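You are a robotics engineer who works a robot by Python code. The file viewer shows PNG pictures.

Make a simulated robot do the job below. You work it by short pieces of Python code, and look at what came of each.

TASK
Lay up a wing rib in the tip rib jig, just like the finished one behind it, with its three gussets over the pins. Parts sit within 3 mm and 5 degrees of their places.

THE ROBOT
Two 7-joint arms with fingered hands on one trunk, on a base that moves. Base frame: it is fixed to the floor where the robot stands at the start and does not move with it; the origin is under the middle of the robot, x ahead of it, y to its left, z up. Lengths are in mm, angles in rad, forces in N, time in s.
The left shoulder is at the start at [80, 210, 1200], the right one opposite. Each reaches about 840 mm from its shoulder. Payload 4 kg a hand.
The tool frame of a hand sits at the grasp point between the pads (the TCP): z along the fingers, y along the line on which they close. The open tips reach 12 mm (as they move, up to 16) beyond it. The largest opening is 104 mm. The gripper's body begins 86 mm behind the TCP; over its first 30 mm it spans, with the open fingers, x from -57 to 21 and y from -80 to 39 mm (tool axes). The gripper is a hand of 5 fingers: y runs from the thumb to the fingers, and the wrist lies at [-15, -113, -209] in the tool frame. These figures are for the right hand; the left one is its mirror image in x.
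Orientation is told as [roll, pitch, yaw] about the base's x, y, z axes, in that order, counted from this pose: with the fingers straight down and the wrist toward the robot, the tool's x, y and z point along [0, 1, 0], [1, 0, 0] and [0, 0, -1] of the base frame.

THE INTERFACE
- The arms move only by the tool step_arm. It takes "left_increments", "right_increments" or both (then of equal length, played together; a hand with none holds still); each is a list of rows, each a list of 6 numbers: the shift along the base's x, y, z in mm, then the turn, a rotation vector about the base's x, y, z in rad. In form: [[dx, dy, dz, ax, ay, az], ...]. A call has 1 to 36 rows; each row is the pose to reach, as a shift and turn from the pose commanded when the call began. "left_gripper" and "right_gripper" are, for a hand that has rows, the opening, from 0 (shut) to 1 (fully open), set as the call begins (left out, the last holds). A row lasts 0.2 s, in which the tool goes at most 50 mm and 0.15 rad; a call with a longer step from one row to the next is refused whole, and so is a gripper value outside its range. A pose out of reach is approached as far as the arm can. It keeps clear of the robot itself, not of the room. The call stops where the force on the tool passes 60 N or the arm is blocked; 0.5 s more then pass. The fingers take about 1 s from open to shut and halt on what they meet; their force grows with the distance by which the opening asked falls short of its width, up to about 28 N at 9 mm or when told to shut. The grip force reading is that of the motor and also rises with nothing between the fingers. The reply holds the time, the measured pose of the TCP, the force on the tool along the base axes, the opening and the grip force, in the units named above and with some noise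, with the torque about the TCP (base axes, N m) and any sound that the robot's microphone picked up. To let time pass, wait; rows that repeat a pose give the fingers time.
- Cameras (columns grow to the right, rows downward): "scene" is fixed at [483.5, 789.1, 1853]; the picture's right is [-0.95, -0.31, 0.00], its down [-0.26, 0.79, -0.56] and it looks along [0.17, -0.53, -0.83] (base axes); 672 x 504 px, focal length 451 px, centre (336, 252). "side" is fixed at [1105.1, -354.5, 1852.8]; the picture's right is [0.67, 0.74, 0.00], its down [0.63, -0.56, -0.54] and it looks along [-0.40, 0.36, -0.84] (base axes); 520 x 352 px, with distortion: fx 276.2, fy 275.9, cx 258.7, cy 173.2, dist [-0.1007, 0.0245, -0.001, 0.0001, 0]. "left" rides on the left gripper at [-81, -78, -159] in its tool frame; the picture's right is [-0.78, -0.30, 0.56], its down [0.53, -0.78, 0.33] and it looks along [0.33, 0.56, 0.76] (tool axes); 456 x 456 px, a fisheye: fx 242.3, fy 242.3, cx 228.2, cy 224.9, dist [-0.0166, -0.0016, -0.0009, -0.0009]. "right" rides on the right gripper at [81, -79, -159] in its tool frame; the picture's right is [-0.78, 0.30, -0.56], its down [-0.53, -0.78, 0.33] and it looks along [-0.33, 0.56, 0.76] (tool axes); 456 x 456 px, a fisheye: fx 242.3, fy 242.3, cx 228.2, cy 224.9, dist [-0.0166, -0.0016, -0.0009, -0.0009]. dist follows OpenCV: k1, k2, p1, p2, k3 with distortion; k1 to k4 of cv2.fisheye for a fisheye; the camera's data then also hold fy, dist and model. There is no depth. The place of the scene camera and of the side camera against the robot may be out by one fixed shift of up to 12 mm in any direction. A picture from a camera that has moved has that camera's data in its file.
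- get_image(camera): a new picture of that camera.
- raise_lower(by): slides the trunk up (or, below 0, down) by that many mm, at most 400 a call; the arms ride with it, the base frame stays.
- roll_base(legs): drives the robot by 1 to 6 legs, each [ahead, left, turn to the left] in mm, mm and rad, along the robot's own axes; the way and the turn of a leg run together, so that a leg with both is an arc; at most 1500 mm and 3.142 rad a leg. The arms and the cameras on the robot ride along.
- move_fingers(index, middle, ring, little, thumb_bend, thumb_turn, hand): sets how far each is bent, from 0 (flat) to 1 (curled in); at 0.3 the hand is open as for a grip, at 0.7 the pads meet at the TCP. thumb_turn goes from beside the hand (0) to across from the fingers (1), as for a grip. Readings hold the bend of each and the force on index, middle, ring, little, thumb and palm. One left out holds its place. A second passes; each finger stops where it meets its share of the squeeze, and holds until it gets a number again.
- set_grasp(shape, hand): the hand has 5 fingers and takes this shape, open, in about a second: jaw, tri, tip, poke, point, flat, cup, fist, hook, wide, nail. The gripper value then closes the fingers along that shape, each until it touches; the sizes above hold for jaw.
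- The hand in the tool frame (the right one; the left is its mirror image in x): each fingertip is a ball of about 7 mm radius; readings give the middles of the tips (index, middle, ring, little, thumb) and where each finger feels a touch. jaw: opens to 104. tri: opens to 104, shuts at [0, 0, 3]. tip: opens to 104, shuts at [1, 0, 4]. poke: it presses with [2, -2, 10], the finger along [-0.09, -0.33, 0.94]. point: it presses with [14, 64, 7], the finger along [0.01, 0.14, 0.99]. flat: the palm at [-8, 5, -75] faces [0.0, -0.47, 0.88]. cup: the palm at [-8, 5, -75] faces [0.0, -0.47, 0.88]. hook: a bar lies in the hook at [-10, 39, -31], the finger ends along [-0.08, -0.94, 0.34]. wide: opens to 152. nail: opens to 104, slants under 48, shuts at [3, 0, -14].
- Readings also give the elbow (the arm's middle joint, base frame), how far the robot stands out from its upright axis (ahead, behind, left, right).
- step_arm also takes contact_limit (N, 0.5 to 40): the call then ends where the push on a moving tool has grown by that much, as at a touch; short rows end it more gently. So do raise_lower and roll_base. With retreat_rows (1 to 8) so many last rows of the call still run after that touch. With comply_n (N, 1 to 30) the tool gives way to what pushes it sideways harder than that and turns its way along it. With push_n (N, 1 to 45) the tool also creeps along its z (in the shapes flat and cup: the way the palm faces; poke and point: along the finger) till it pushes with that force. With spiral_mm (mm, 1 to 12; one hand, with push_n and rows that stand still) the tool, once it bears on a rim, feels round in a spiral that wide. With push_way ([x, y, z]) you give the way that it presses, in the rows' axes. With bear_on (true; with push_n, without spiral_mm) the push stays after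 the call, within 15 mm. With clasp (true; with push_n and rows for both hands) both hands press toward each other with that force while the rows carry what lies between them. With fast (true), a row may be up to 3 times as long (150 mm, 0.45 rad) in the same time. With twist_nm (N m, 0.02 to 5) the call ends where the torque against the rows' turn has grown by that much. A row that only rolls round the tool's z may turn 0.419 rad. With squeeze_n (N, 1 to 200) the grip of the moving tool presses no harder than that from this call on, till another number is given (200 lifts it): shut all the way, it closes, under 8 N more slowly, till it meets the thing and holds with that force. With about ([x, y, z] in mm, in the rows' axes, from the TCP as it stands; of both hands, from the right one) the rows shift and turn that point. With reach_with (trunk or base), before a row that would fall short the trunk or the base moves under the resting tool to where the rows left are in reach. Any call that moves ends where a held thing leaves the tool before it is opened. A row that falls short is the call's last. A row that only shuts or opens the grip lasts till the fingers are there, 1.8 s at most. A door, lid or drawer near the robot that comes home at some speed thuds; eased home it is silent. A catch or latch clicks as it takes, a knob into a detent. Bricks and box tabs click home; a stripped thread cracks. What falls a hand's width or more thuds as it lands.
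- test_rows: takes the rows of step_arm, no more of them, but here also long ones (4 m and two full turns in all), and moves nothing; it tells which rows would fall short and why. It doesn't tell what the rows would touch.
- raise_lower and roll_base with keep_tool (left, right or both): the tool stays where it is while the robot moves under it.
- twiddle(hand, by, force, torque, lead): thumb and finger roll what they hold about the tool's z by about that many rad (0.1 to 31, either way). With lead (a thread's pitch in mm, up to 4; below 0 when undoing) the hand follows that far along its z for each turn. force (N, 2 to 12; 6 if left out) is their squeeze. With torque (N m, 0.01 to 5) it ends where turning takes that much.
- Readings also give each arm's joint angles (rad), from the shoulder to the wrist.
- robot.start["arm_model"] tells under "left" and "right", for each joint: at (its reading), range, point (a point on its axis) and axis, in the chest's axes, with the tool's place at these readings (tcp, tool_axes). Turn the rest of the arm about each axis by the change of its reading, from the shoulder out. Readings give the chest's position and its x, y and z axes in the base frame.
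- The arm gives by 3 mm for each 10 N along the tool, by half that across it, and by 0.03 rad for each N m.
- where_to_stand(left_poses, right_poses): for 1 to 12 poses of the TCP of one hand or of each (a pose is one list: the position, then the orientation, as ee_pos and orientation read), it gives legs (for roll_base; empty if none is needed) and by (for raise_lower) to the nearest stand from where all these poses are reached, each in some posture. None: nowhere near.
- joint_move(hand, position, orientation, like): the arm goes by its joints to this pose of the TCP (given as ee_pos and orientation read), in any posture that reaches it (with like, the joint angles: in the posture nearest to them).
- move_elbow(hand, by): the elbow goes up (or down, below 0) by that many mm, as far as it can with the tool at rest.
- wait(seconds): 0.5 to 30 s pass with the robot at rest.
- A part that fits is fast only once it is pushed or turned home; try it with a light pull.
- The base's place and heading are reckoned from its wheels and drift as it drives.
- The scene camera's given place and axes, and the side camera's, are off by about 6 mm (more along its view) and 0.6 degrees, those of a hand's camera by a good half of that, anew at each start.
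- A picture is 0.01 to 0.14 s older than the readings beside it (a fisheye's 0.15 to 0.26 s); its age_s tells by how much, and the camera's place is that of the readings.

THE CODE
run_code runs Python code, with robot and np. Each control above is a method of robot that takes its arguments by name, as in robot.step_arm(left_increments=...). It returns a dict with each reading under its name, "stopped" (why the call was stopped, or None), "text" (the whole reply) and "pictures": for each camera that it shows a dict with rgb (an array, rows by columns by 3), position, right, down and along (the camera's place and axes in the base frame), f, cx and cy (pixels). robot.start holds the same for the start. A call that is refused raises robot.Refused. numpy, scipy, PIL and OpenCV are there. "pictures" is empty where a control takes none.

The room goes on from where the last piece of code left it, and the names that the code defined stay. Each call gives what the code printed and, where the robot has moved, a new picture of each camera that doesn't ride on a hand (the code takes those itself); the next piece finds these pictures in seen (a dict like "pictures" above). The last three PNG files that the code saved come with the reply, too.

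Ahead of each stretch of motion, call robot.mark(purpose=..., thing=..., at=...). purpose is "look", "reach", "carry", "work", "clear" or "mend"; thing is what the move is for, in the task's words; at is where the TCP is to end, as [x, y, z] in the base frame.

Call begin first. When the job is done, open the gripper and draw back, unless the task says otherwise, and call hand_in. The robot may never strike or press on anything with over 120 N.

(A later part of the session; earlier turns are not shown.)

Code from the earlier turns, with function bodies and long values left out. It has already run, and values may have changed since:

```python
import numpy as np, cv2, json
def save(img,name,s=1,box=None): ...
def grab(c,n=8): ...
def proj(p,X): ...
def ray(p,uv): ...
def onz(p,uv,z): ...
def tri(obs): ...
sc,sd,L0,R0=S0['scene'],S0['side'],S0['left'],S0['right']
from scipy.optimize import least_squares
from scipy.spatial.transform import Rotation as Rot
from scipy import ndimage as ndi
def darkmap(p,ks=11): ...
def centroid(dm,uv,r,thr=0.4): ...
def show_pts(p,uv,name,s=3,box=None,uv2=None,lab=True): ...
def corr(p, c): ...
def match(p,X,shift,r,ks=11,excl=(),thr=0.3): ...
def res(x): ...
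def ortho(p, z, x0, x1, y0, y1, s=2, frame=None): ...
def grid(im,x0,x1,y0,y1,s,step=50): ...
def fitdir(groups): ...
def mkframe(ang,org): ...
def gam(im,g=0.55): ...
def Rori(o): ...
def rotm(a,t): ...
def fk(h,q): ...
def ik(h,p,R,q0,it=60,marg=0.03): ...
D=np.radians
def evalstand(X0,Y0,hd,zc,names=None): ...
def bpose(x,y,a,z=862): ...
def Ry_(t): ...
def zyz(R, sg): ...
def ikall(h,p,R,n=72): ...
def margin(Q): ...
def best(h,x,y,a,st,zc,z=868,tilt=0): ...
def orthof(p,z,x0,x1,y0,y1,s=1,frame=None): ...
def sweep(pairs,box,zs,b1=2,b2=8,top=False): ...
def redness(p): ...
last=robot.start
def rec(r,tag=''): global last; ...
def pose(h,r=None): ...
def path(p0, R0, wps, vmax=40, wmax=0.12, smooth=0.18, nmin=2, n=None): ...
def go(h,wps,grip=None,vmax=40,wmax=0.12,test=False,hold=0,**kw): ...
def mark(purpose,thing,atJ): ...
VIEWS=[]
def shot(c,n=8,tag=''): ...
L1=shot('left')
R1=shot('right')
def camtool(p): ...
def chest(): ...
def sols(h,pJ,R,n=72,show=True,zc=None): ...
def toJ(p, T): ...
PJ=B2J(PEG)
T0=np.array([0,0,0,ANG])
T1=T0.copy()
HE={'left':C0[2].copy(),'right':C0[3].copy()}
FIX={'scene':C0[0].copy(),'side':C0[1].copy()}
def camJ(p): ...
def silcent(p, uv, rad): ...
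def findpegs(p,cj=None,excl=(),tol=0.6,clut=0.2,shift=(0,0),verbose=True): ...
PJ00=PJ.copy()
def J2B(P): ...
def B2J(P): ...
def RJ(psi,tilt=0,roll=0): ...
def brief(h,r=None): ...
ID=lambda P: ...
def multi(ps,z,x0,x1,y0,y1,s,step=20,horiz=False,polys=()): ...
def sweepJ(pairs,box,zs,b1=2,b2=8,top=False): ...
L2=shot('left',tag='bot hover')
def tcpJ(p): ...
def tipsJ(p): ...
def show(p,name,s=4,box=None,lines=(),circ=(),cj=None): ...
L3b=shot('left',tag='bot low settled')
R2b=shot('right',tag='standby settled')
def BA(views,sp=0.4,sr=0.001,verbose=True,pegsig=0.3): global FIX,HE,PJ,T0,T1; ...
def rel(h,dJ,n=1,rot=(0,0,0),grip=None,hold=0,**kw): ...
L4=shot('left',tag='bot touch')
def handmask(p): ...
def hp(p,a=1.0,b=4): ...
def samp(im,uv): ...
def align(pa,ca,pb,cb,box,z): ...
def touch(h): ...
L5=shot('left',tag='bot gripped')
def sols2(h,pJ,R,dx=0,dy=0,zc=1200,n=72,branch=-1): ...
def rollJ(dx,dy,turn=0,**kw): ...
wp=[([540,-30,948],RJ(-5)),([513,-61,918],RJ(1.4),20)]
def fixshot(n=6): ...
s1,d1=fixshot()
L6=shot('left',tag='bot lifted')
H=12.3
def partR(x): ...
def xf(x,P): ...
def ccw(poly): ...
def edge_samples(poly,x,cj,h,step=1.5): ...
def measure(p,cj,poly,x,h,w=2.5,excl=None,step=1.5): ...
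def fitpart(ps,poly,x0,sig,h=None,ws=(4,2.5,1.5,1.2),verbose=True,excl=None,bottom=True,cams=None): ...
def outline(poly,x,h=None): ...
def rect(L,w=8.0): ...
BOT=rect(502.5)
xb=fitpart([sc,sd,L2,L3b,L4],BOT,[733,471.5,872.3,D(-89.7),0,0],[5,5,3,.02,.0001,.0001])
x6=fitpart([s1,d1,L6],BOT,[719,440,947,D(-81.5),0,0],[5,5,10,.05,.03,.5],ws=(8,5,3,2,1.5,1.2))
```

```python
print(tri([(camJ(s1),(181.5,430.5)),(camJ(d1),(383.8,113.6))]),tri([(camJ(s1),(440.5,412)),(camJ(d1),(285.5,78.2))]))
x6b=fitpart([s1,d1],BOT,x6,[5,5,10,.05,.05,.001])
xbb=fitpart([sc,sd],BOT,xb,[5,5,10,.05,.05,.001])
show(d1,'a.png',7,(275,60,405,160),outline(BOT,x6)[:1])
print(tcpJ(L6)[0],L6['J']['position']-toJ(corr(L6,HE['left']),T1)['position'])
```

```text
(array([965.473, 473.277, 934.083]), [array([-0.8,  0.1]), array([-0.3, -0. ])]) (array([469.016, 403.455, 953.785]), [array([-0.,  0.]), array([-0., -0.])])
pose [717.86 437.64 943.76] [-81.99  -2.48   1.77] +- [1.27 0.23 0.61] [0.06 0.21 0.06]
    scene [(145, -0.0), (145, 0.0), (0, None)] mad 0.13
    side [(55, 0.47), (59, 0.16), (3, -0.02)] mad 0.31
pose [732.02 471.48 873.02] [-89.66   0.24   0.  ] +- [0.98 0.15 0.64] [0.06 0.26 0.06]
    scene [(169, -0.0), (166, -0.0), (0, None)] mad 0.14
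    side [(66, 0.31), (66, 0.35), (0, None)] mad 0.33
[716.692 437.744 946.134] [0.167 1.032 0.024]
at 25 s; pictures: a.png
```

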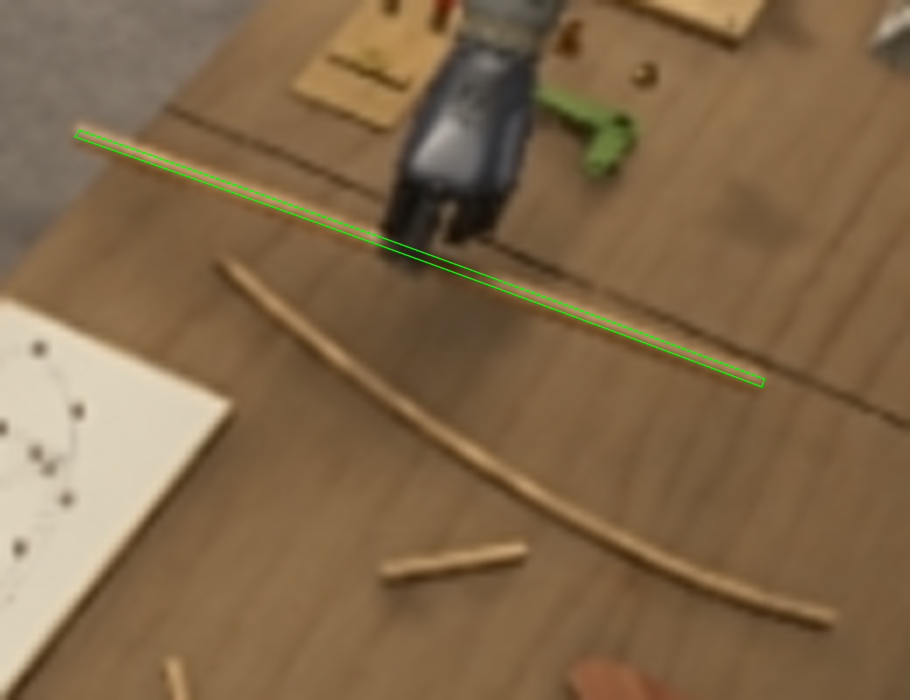

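```python
def hand_for(h,xc,xt):
    p,R=pose(h);Rz=Rot.from_euler('z',T1[3]).as_matrix();pj=B2J(p)
    dR=partR(xt)@partR(xc).T
    return dR@(pj-np.asarray(xc[:3]))+np.asarray(xt[:3]),Rz@dR@Rz.T@R
def settle(): return rec(robot.wait(seconds=0.5))
def look(tag,cams=('left','right','scene','side'),n=6,verbose=False,excl=()):
    out={}
    for c in cams:
        if c in HE:
            p=shot(c,n,tag);p['stand']=STAND;p['J']=findpegs(p,verbose=verbose,excl=excl)
        else: p=grab(c,n)
        out[c]=p
    return out
STAND=2;L6['stand']=2
xc=x6.copy();xc[2]=943;xc[5]=0
a=hand_for('left',xc,[545,-25,945,D(-7),0,0]);b=hand_for('left',xc,[514.2,-61.7,913,0,0,0]);print(a[0],b[0])
wp=[a,(b[0],b[1],18)]
t=go('left',wp,test=True,wmax=0.1)
if 'every row' in t['text']:
    r=go('left',wp,wmax=0.1,hold=2);brief('left');touch('left')
    V=look('bot hover jig',verbose=True)
    save(V['left']['rgb'],'a.png',2);save(V['right']['rgb'],'b.png',2)
```

```text
[544.406 -26.67  948.065] [513.814 -63.43  916.065]
19 every row is in reach
left fingertips at the last pose, as now bent (base frame): [[522.0, 48.0, 910.0], [517.0, 65.0, 911.0], [501.0, 74.0, 980.0], [497.0, 85.0, 987.0], [502.0, 51.0, 911.0]]
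left t 30.5 J [512.8 -62.7 917. ] ori [2.75 0.11 1.93] F [0.3, 0.2, 0.0] open 1.6 grip 8.7 stop None
   q [-0.398, 1.422, -1.688, 1.611, 0.948, -1.915, 2.229] elbowJ [ 606.  160. 1159.] chest [187.3, 173.8, 1197.3]
   tips [[-8.9, 7.5, 4.9], [9.1, 8.3, 4.1], [25.6, -3.9, -66.6], [36.9, -6.5, -71.4], [-0.2, -10.8, 2.8]] ff [4.6, 4.2, 0.0, 0.0, 8.8, 0.0]
['left_mean force: [-0.15, -0.11, -0.42]', 'left_ft_torque: [0.0, -0.01, 0.02]', 'left_touch: [[-8.9, 2.0, 3.7], [9.1, 2.4, 3.7], -, -, [-0.4, -4.7, 3.3]]'] []
left bot hover jig pegs [ 3  8  9 10 11 15 18 19] rms 0.06 c [ 0.785 -0.776 -1.064 -0.    -0.001  0.002]
right bot hover jig pegs [ 0  1  3  4  6  8  9 10 11 18 19 21 22 32 33] rms 0.08 c [-1.586  1.01  -0.109  0.001  0.003  0.001]
at 31 s; pictures: scene, side, a.png, b.png
```

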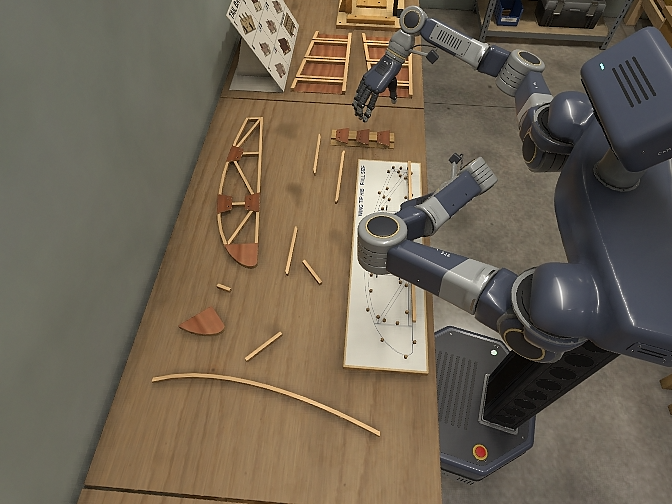

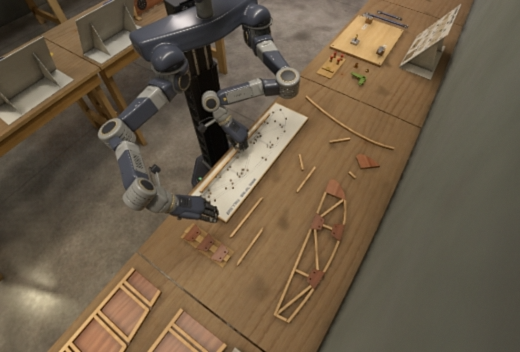

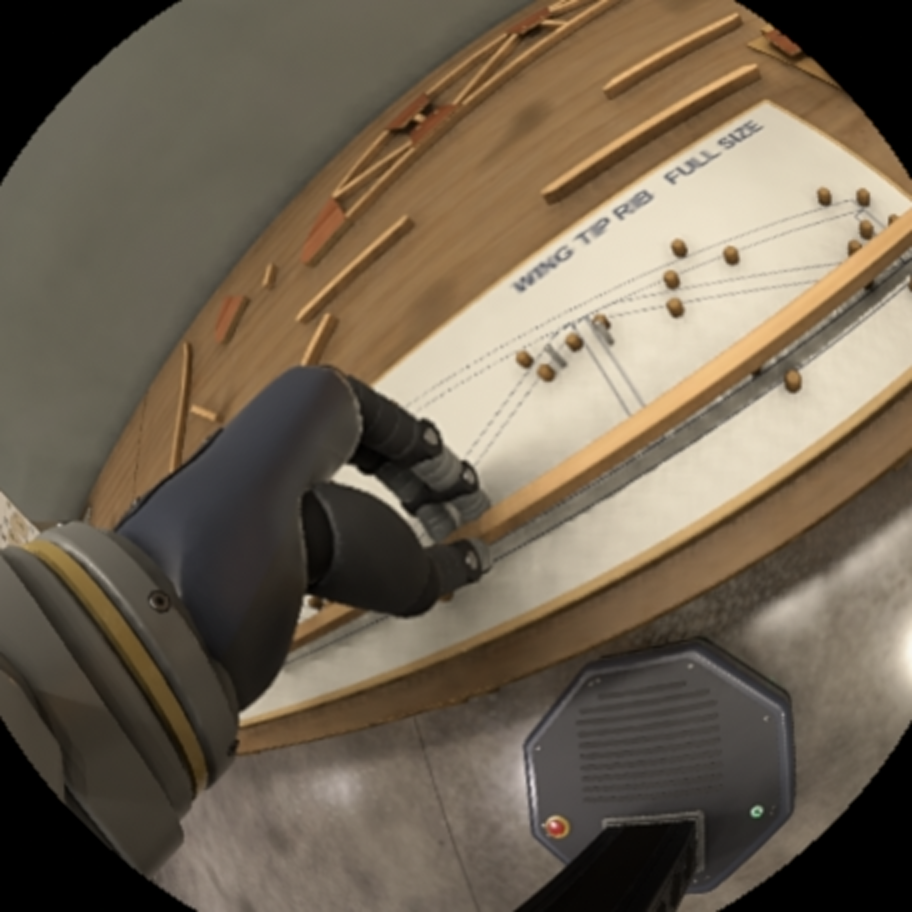

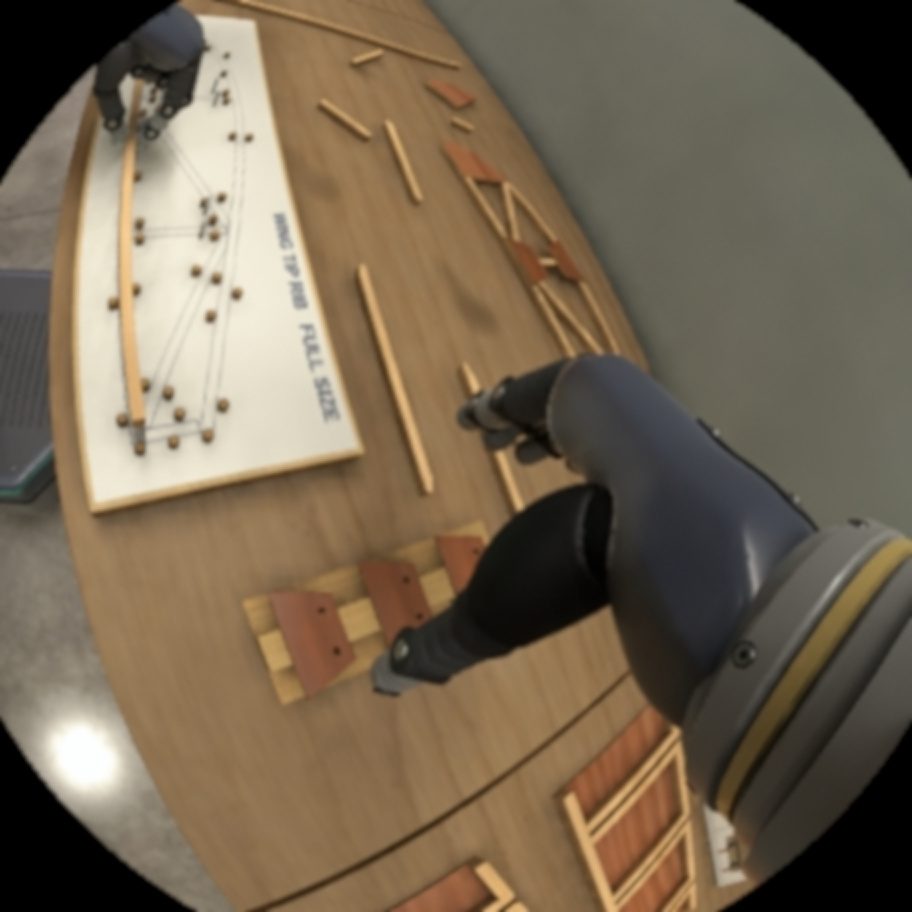

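```python
ps=list(V.values())
x7=fitpart(ps,BOT,[514.2,-61.7,913,0,0,0],[5,5,10,.05,.05,.5],ws=(6,4,3,2,1.5,1.2))
show(V['left'],'a.png',4,(200,80,456,300),outline(BOT,x7),circ=[(q,3.6) for q in PJ])
show(V['right'],'b.png',6,(30,20,140,240),outline(BOT,x7))
show(V['scene'],'c.png',6,(380,150,440,340),outline(BOT,x7)[:1])
```

```text
pose [512.83 -62.   914.11] [ 0.67 -0.5  -1.16] +- [0.15 0.58 0.32] [0.05 0.11 1.13]
    left [(145, 0.04), (153, 0.02), (18, 0.26)] mad 0.07
    right [(64, -0.03), (81, -0.19), (0, None)] mad 0.3
    scene [(49, -0.05), (38, -0.09), (1, 0.79)] mad 0.16
    side [(34, -0.16), (51, -0.09), (0, None)] mad 0.17
at 31 s; pictures: a.png, b.png, c.png
```

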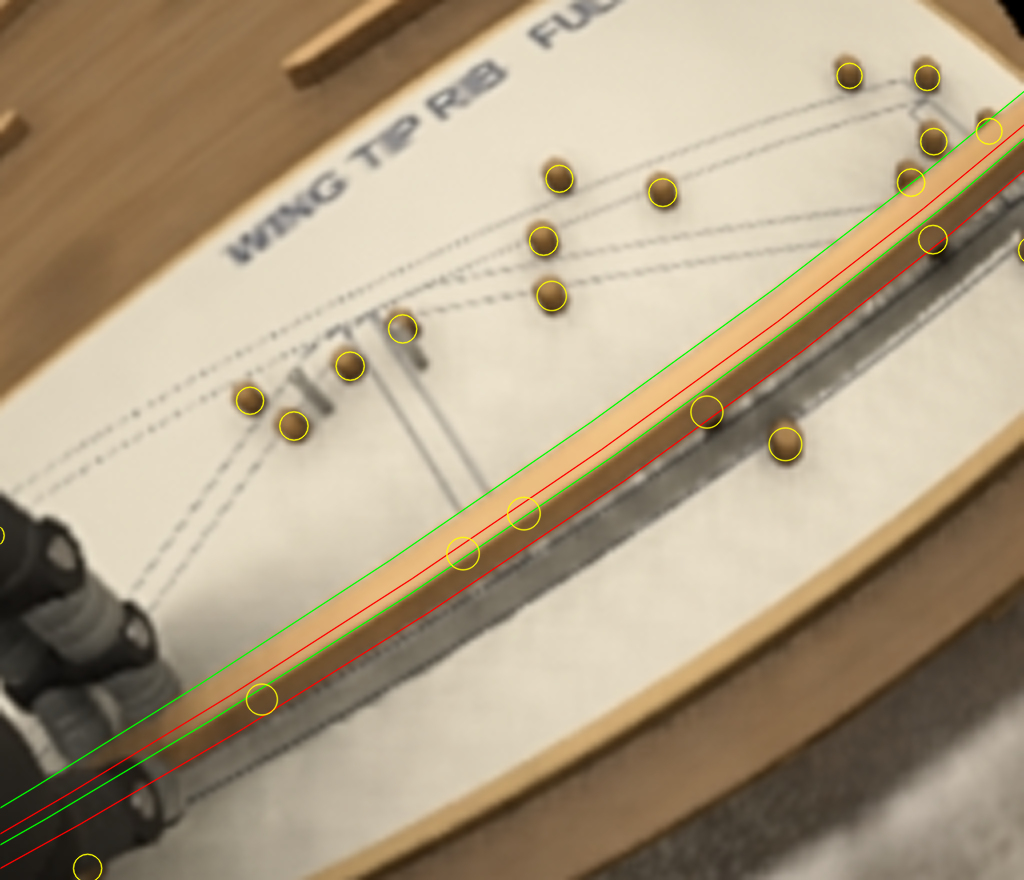

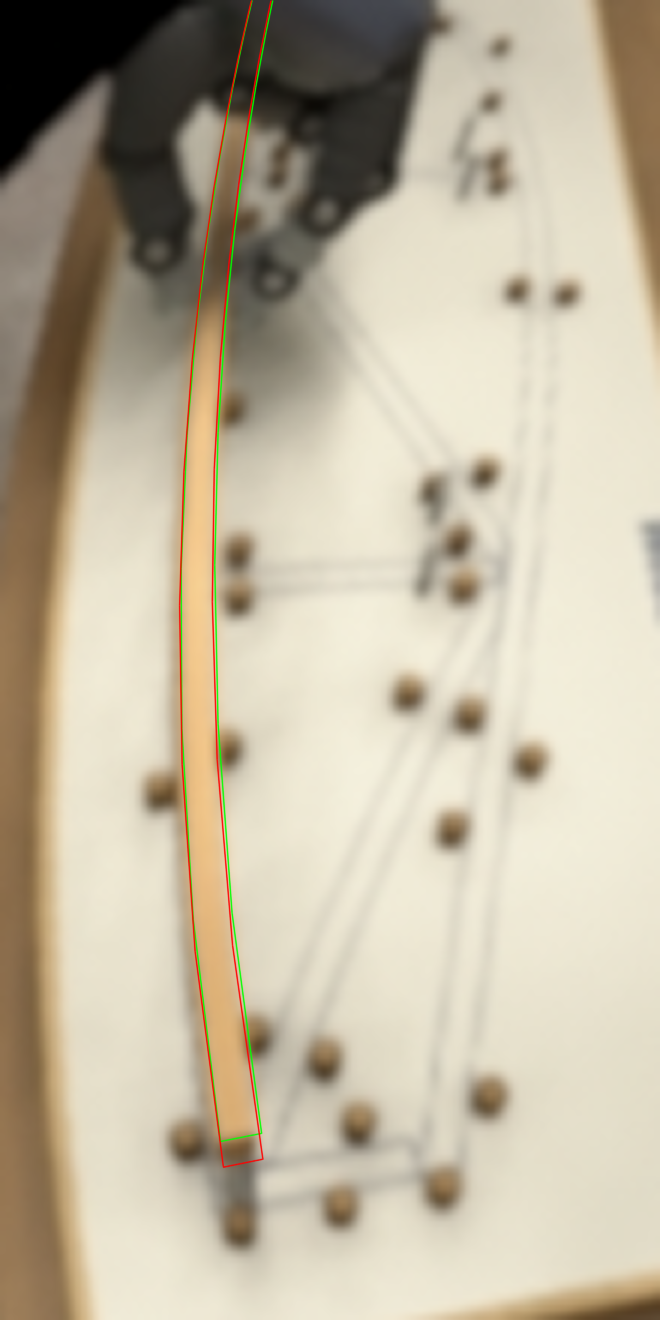

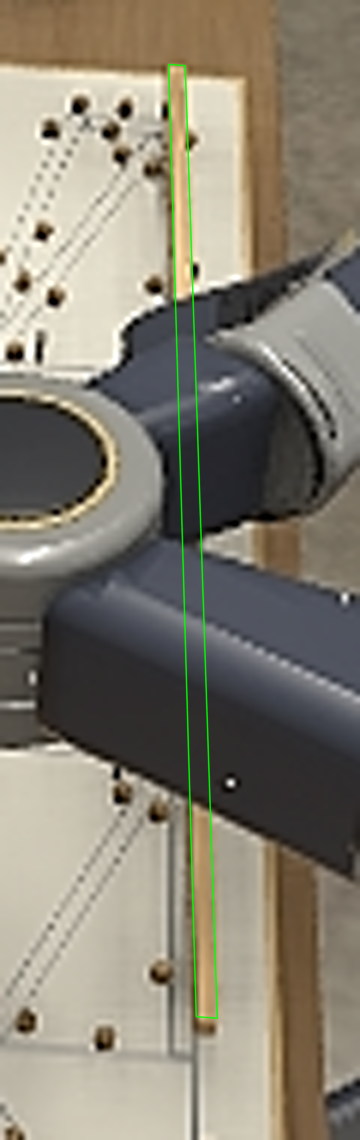

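```python
for p in VIEWS: p.setdefault('stand',1)
TS={0:T0.copy(),1:T1.copy(),2:T1.copy()}
def camJ(p):
    if 'J' in p: return p['J']
    c=p['cam']
    if c in FIX: return toJ(corr(p,FIX[c]),TS[0])
    return toJ(corr(p,HE[c]),TS[p.get('stand',STAND)])
from scipy.sparse import lil_matrix
def BA(views,sp=0.8,sr=0.0015,verbose=1,pegsig=0.3):
    global PJ,T1,HE,FIX
    hv=[p for p in views if p['cam'] in HE and 'uv' in p and np.isfinite(p['uv'][:,0]).sum()>=4]
    P00=PJ00;ns=len(TS);ng=109+4*ns
    def glob(x):
        hl,hr,cs,cd,s,dp,ts=x[0:6],x[6:12],x[12:18],x[18:24],x[24],x[25:109].reshape(42,2),x[109:ng].reshape(-1,4)
        X=P00.copy();ctr=P00[:,:2].mean(0);X[:,:2]=ctr+(P00[:,:2]-ctr)*(1+s)+dp
        return hl,hr,cs,cd,s,dp,ts,X
    def rview(p,d,he,ts,X):
        ok=np.isfinite(p['uv'][:,0]);q=corr(toJ(corr(p,he),ts[p['stand']]),d);k=4 if p.get('lag') else 1
        return np.r_[((proj(q,X[ok])-p['uv'][ok])/0.12).ravel(),d[:3]/sp/k,d[3:]/sr/k**.5]
    def res(x):
        hl,hr,cs,cd,s,dp,ts,X=glob(x);he={'left':hl,'right':hr};r=[]
        for p,d in zip(hv,x[ng:].reshape(-1,6)): r.append(rview(p,d,he[p['cam']],ts,X))
        for p,c in ((sc,cs),(sd,cd)):
            ok=np.isfinite(p['uv'][:,0]);r.append(((proj(toJ(corr(p,c),ts[0]),X[ok])-p['uv'][ok])/0.2).ravel())
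        r+=[cs[:3]/np.array([7,7,10]),cs[3:]/0.007,cd[:3]/np.array([7,7,10]),cd[3:]/0.007,hl[:3]/2.5,hl[3:]/0.004,hr[:3]/2.5,hr[3:]/0.004,(np.diff(ts,axis=0)/np.array([4,4,0.3,0.006])).ravel(),dp.ravel()/pegsig,[s/0.03],[(ts[1,2]+1.3)/0.5]]
        return np.concatenate(r)
    s0=np.linalg.norm(PJ[41,:2]-PJ[1,:2])/np.linalg.norm(P00[41,:2]-P00[1,:2])-1
    x=np.r_[HE['left'],HE['right'],FIX['scene'],FIX['side'],s0,np.zeros(84),np.concatenate([TS[k] for k in range(ns)]),np.zeros(6*len(hv))]
    lens=[2*np.isfinite(p['uv'][:,0]).sum()+6 for p in hv];off=np.r_[0,np.cumsum(lens)]
    for it in range(5):
        r=res(x);Jm=np.zeros((len(r),len(x)))
        for j in range(ng):
            e=np.zeros(len(x));e[j]=1e-5;Jm[:,j]=(res(x+e)-r)/1e-5
        for k in range(6):
            e=np.zeros(len(x));e[ng+k::6]=1e-5;dr=(res(x+e)-r)/1e-5
            for i in range(len(hv)): Jm[off[i]:off[i+1],ng+6*i+k]=dr[off[i]:off[i+1]]
        w=1/np.sqrt(1+(r/2)**2);A=(Jm.T*w)@Jm;x=x-np.linalg.solve(A,(Jm.T*w)@r)
    hl,hr,cs,cd,s,dp,ts,X=glob(x)
    for k in range(ns): TS[k]=ts[k].copy()
    T1=TS[STAND];HE={'left':hl.copy(),'right':hr.copy()};FIX={'scene':cs.copy(),'side':cd.copy()};PJ=X
    for p,d in zip(hv,x[ng:].reshape(-1,6)):
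        p.pop('J',None);p['J']=corr(camJ(p),d)
    if verbose:
        sg=np.sqrt(np.diag(np.linalg.inv(A)))
        print('rms',np.sqrt(np.mean(res(x)**2)).round(2),'TS',ts.tolist().__repr__()[:0],ts);print('HE',HE);print('scale',s,'+-',sg[24])
        if verbose>1:
          for p,d in zip(hv,x[ng:].reshape(-1,6)): print(p['cam'],p.get('tag'),d[:3].round(2),(d[3:]*1000).round(1),np.sqrt(np.nanmean((proj(p['J'],PJ)-p['uv'])**2)).round(2))
BA(VIEWS,verbose=2)
zs=np.arange(875,882,0.1)
print('text',sweepJ([(V['left'],V['right']),(V['left'],R2b),(V['left'],sd),(V['left'],L0)],(639,657,-330,-115),zs,1.2,8))
save(multi((R2b,V['left'],R1),878.4,495,615,-330,-130,5,10),'a.png')
save(multi((L1,L6,L0),878.4,495,635,20,280,4,10),'b.png')
```

```text
rms 0.52 TS  [[-2.317 -5.011 -1.286  0.239]
 [-1.936 -8.843 -1.323  0.244]
 [-1.64  -9.652 -1.299  0.245]]
HE {'left': array([ 0.885, -0.113, -5.013, -0.005,  0.003,  0.006]), 'right': array([ 3.671,  1.942,  2.759, -0.007,  0.002, -0.005])}
scale 0.0033379762205953383 +- 0.0018880098374772344
left None [-0.08  0.12  0.55] [-1.1 -0.6 -0.8] 0.07
right None [ 0.31  0.27 -0.17] [-0.4 -0.6  0.5] 0.09
left  [ 1.79  0.38 -0.5 ] [-0.8  0.  -0.1] 0.06
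right  [0.55 1.53 1.6 ] [ 2.6 -1.9  0.2] 0.08
right standby [ 0.12 -0.59  0.16] [-0.3  1.  -1.9] 0.05
left bot hover [-1.27  0.67 -0.84] [ 0.3 -0.6  2.4] 0.05
left bot low [-1.72 -0.22 -2.57] [ 0.7  1.3 -0.9] 0.05
left bot low settled [ 0.21  0.58 -0.27] [0.9 0.5 0.4] 0.06
right standby settled [-0.07 -0.52  0.02] [-0.6  1.1 -1.5] 0.07
left bot touch [-0.17 -0.3   0.41] [-0.5  0.3  0.3] 0.05
left bot gripped [-0.28 -0.66 -0.16] [-0.2  0.1 -0.1] 0.04
left bot lifted [ 0.37  0.53 -0.4 ] [-0.   0.1  0.3] 0.05
left bot hover jig [ 0.11 -0.34 -0.24] [ 0.2 -0.1  0.3] 0.05
right bot hover jig [0.03 0.36 0.29] [-0.3  0.1  0.7] 0.06
text [(878.1000000000007, 0.96), (878.1000000000007, 0.96), (878.4000000000008, 0.88), (877.9000000000007, 0.9)]
at 31 s; pictures: a.png, b.png
```

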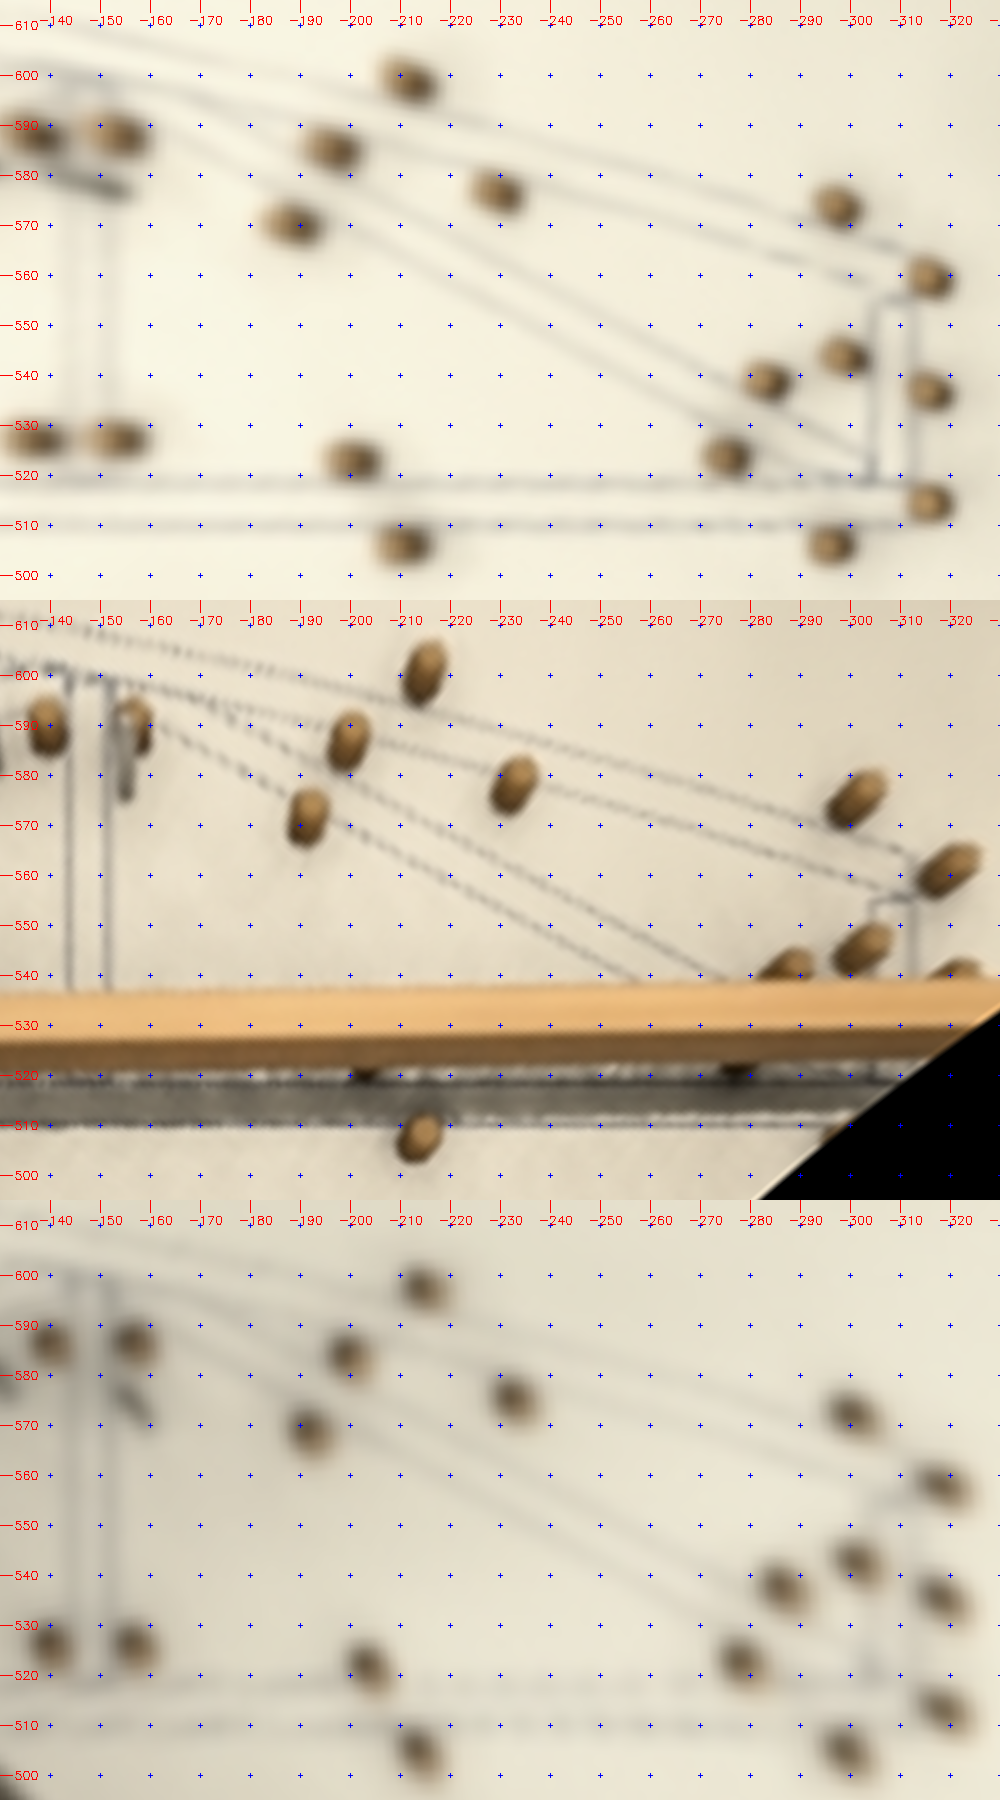

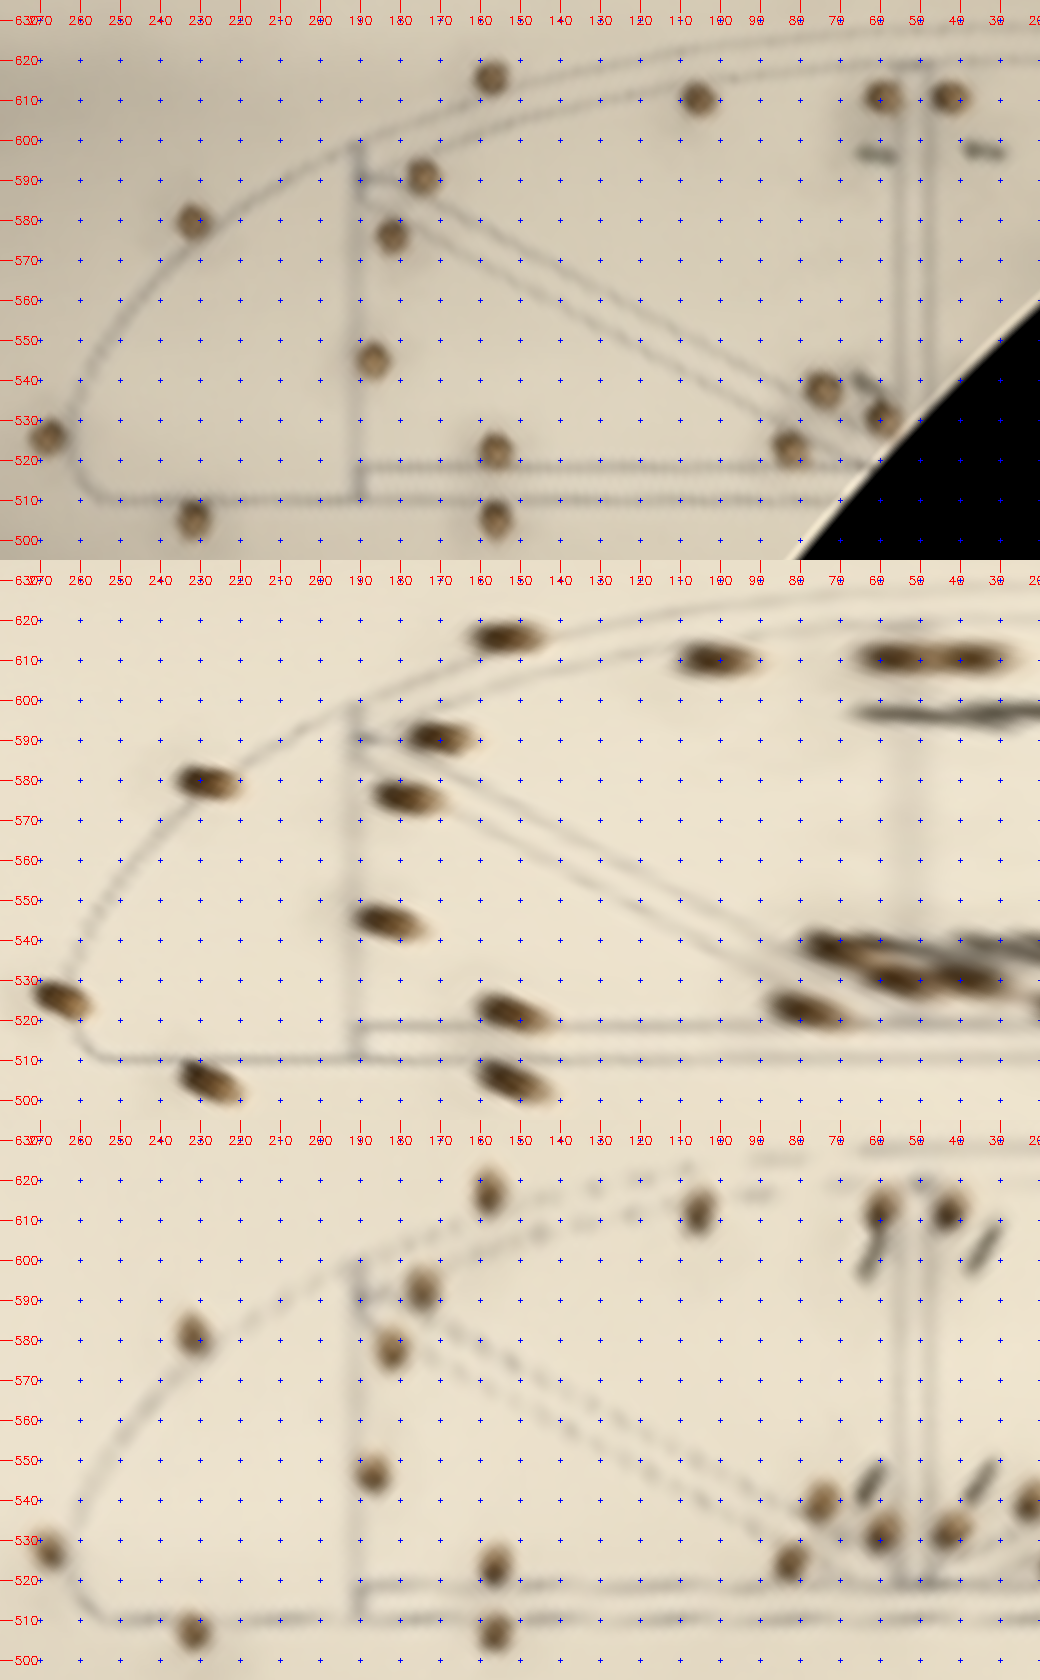

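```python
ZP=878.1
def nudge(h,xc,xt,n=4,hold=0,lead=None,keep_roll=True,**kw):
    # move the held part from pose xc to xt (both in J); lead: share of rows in which the sideways part is done
    xc=np.array(xc,float);xt=np.array(xt,float)
    if keep_roll: xt[5]=xc[5]
    p,R=pose(h);pj=B2J(p);Rz=Rot.from_euler('z',T1[3]).as_matrix();rows=[]
    for i in range(n):
        s=(i+1)/n;s2=min(1,s/lead) if lead else s
        x=xc+(xt-xc)*s2;x[2]=xc[2]+(xt[2]-xc[2])*s
        dR=partR(x)@partR(xc).T;d=dR@(pj-xc[:3])+x[:3]-pj
        rows.append(np.r_[Rz@d,Rz@Rot.from_matrix(dR).as_rotvec()])
    rows+=[rows[-1]]*hold
    return rec(robot.step_arm(**{h+'_increments':np.round(rows,5).tolist()},**kw))
x7=fitpart(ps,BOT,x7,[5,5,10,.05,.05,.5],ws=(2,1.5,1.2))
xt=np.array([514.2,-61.1,899.5,0,0,0])
r=nudge('left',x7,xt,4,hold=2,lead=0.7);brief('left');touch('left')
V=look('bot low jig',verbose=True);ps=list(V.values())
x8=fitpart(ps,BOT,xt,[5,5,10,.05,.05,.5],ws=(3,2,1.5,1.2))
show(V['left'],'a.png',4,(200,80,456,300),outline(BOT,x8)[:1])
show(V['right'],'b.png',12,(45,160,115,240),outline(BOT,x8)[:1])
```

```text
pose [512.94 -61.58 914.05] [ 0.67 -0.48 -1.04] +- [0.14 0.57 0.32] [0.05 0.11 1.09]
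    left [(140, 0.03), (153, 0.01), (19, 0.21)] mad 0.06
    right [(64, 0.01), (81, -0.21), (0, None)] mad 0.29
    scene [(51, -0.05), (40, -0.13), (1, 0.5)] mad 0.17
    side [(35, -0.15), (52, -0.11), (0, None)] mad 0.17
left t 31.9 J [514.3 -61.6 901.1] ori [2.92 0.17 0.92] F [-0.5, 0.2, -0.7] open 1.6 grip 8.8 stop None
   q [-0.415, 1.489, -1.812, 1.602, 1.028, -1.799, 2.278] elbowJ [ 603.  152. 1181.] chest [188.7, 173.7, 1199.4]
   tips [[-8.9, 7.5, 4.9], [9.1, 8.3, 4.1], [25.6, -3.9, -66.6], [36.9, -6.5, -71.4], [-0.2, -10.8, 2.8]] ff [4.6, 4.3, 0.0, 0.0, 8.8, 0.0]
['left_mean force: [-0.13, -0.04, -0.33]', 'left_ft_torque: [-0.01, 0.0, -0.01]', 'left_touch: [[-9.4, 1.6, 4.2], [8.9, 2.5, 4.1], -, -, [0.1, -6.0, 4.4]]'] []
left bot low jig pegs [ 3  4  8  9 10 11 15 18 19] rms 0.12 c [-0.071 -1.296 -0.146 -0.     0.002 -0.   ]
right bot low jig pegs [ 0  1  3  4  6  8  9 10 11 18 19 21 22 32 33] rms 0.05 c [0.03  0.452 0.47  0.    0.    0.001]
pose [513.18 -62.2  901.37] [-0.34 -0.35 -2.39] +- [0.14 0.55 0.31] [0.05 0.11 1.58]
    left [(141, 0.02), (153, -0.01), (0, None)] mad 0.06
    right [(139, 0.03), (4, 0.02), (1, -0.6)] mad 0.26
    scene [(53, -0.13), (38, -0.04), (0, None)] mad 0.14
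    side [(31, -0.05), (47, 0.19), (0, None)] mad 0.22
at 32 s; pictures: scene, side, a.png, b.png
```

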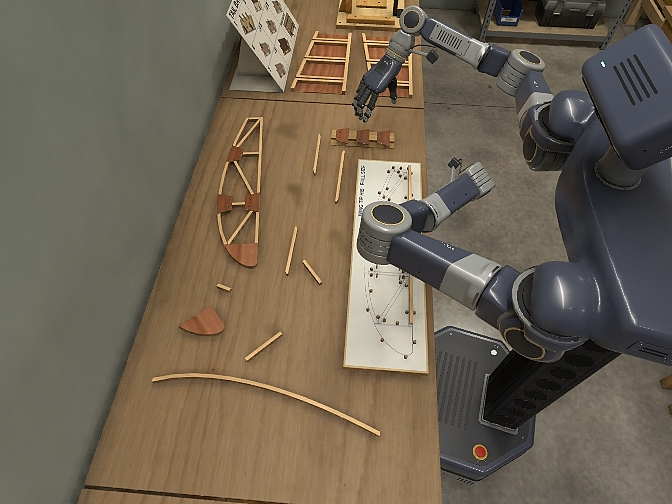

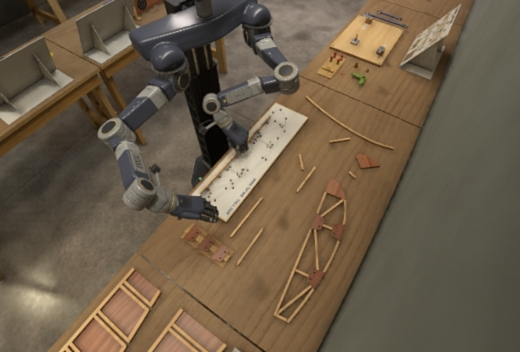

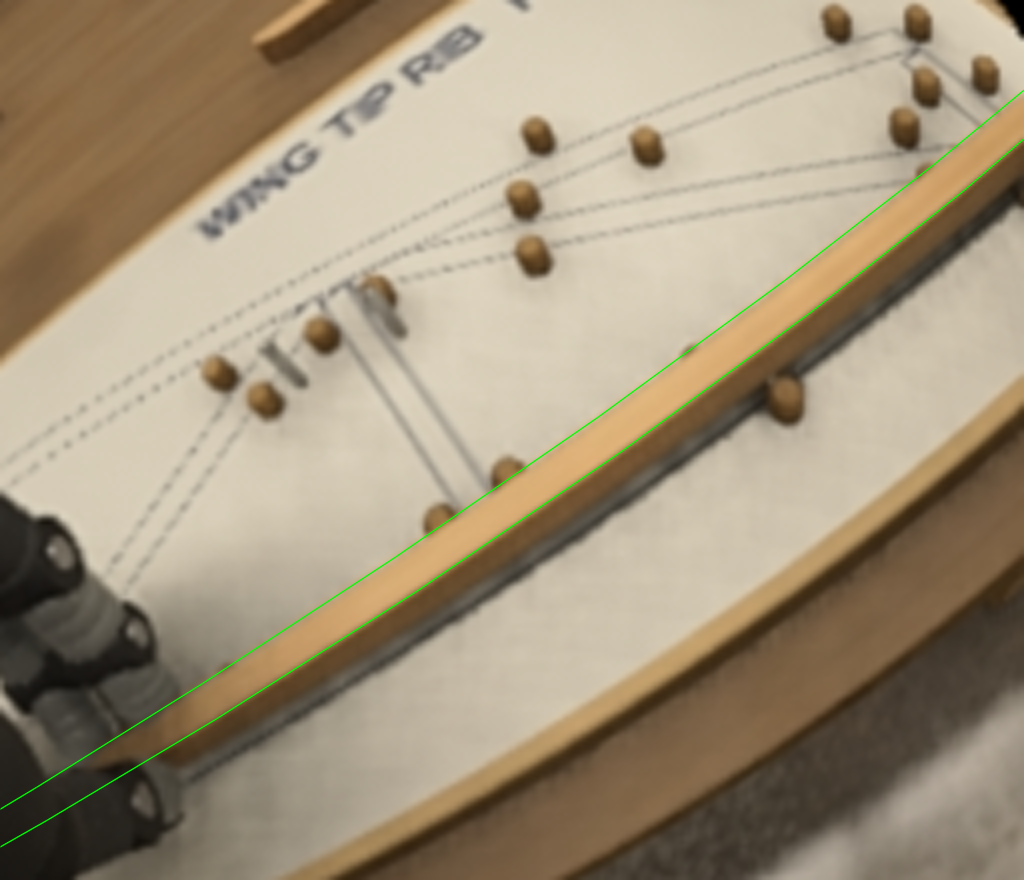

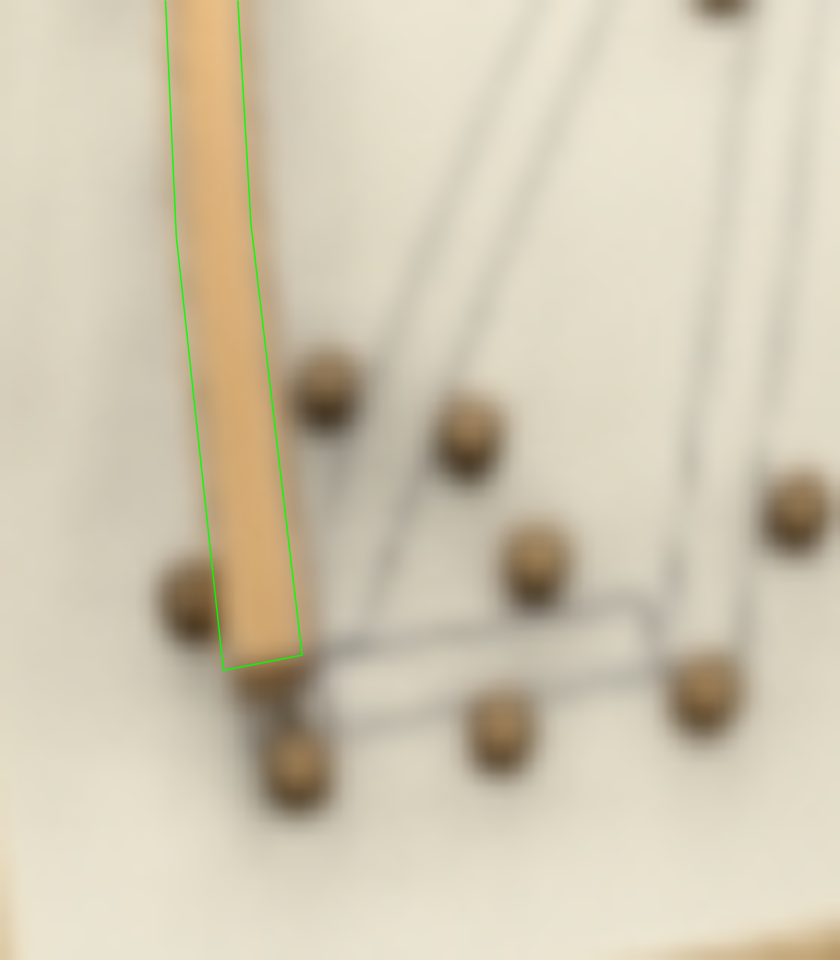

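```python
xt=np.array([514.2,-61.1,ZP+H-2.0,0,0,0])
r=nudge('left',x8,xt,8,lead=0.25,contact_limit=2.5);brief('left');touch('left')
V=look('bot down',verbose=True);ps=list(V.values())
xt[2]=891
x9=fitpart(ps,BOT,xt,[5,5,10,.05,.05,.5],ws=(3,2,1.5,1.2))
show(V['left'],'a.png',4,(200,80,456,300),outline(BOT,x9)[:1])
show(V['right'],'b.png',12,(45,160,115,240))
```

```text
left t 34.0 J [515.5 -61.8 892.2] ori [2.98 0.29 1.33] F [-0.5, -0.3, 0.5] open 1.6 grip 9.0 stop stopped in row 8 (left hand): the force on the tool changed by as much as was asked; the commanded pose now lies on the row's line, as far along as the tool got
   q [-0.414, 1.466, -1.822, 1.587, 1.009, -1.789, 2.283] elbowJ [ 603.  152. 1176.] chest [188.6, 173.6, 1199.4]
   tips [[-8.9, 7.5, 4.9], [9.1, 8.3, 4.1], [25.6, -3.9, -66.6], [36.9, -6.5, -71.4], [-0.2, -10.8, 2.8]] ff [4.5, 4.4, 0.0, 0.1, 9.2, 0.0]
['left_ft_torque: [0.01, 0.02, -0.03]', 'left_touch: [[-9.3, 1.9, 4.2], [8.7, 3.0, 3.1], -, -, [0.1, -6.3, 3.9]]'] []
left bot down pegs [ 3  6  8  9 10 11 15 18 19] rms 0.12 c [-1.094 -0.074  0.23  -0.     0.001  0.   ]
right bot down pegs [ 0  1  3  4  6  8  9 10 11 18 19 21 22 32 33 34 39] rms 0.09 c [ 0.185  0.63   0.885  0.    -0.001  0.001]
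pose [514.74 -60.36 889.27] [0.08 0.27 1.47] +- [0.14 0.55 0.32] [0.05 0.11 0.64]
    left [(132, 0.45), (154, 0.08), (114, 0.12)] mad 0.13
    right [(70, 0.07), (76, -0.31), (4, -0.28)] mad 0.34
    scene [(53, 0.15), (50, -0.02), (2, 0.22)] mad 0.25
    side [(31, -0.85), (49, -0.41), (0, None)] mad 0.49
at 34 s; pictures: scene, side, a.png, b.png
```

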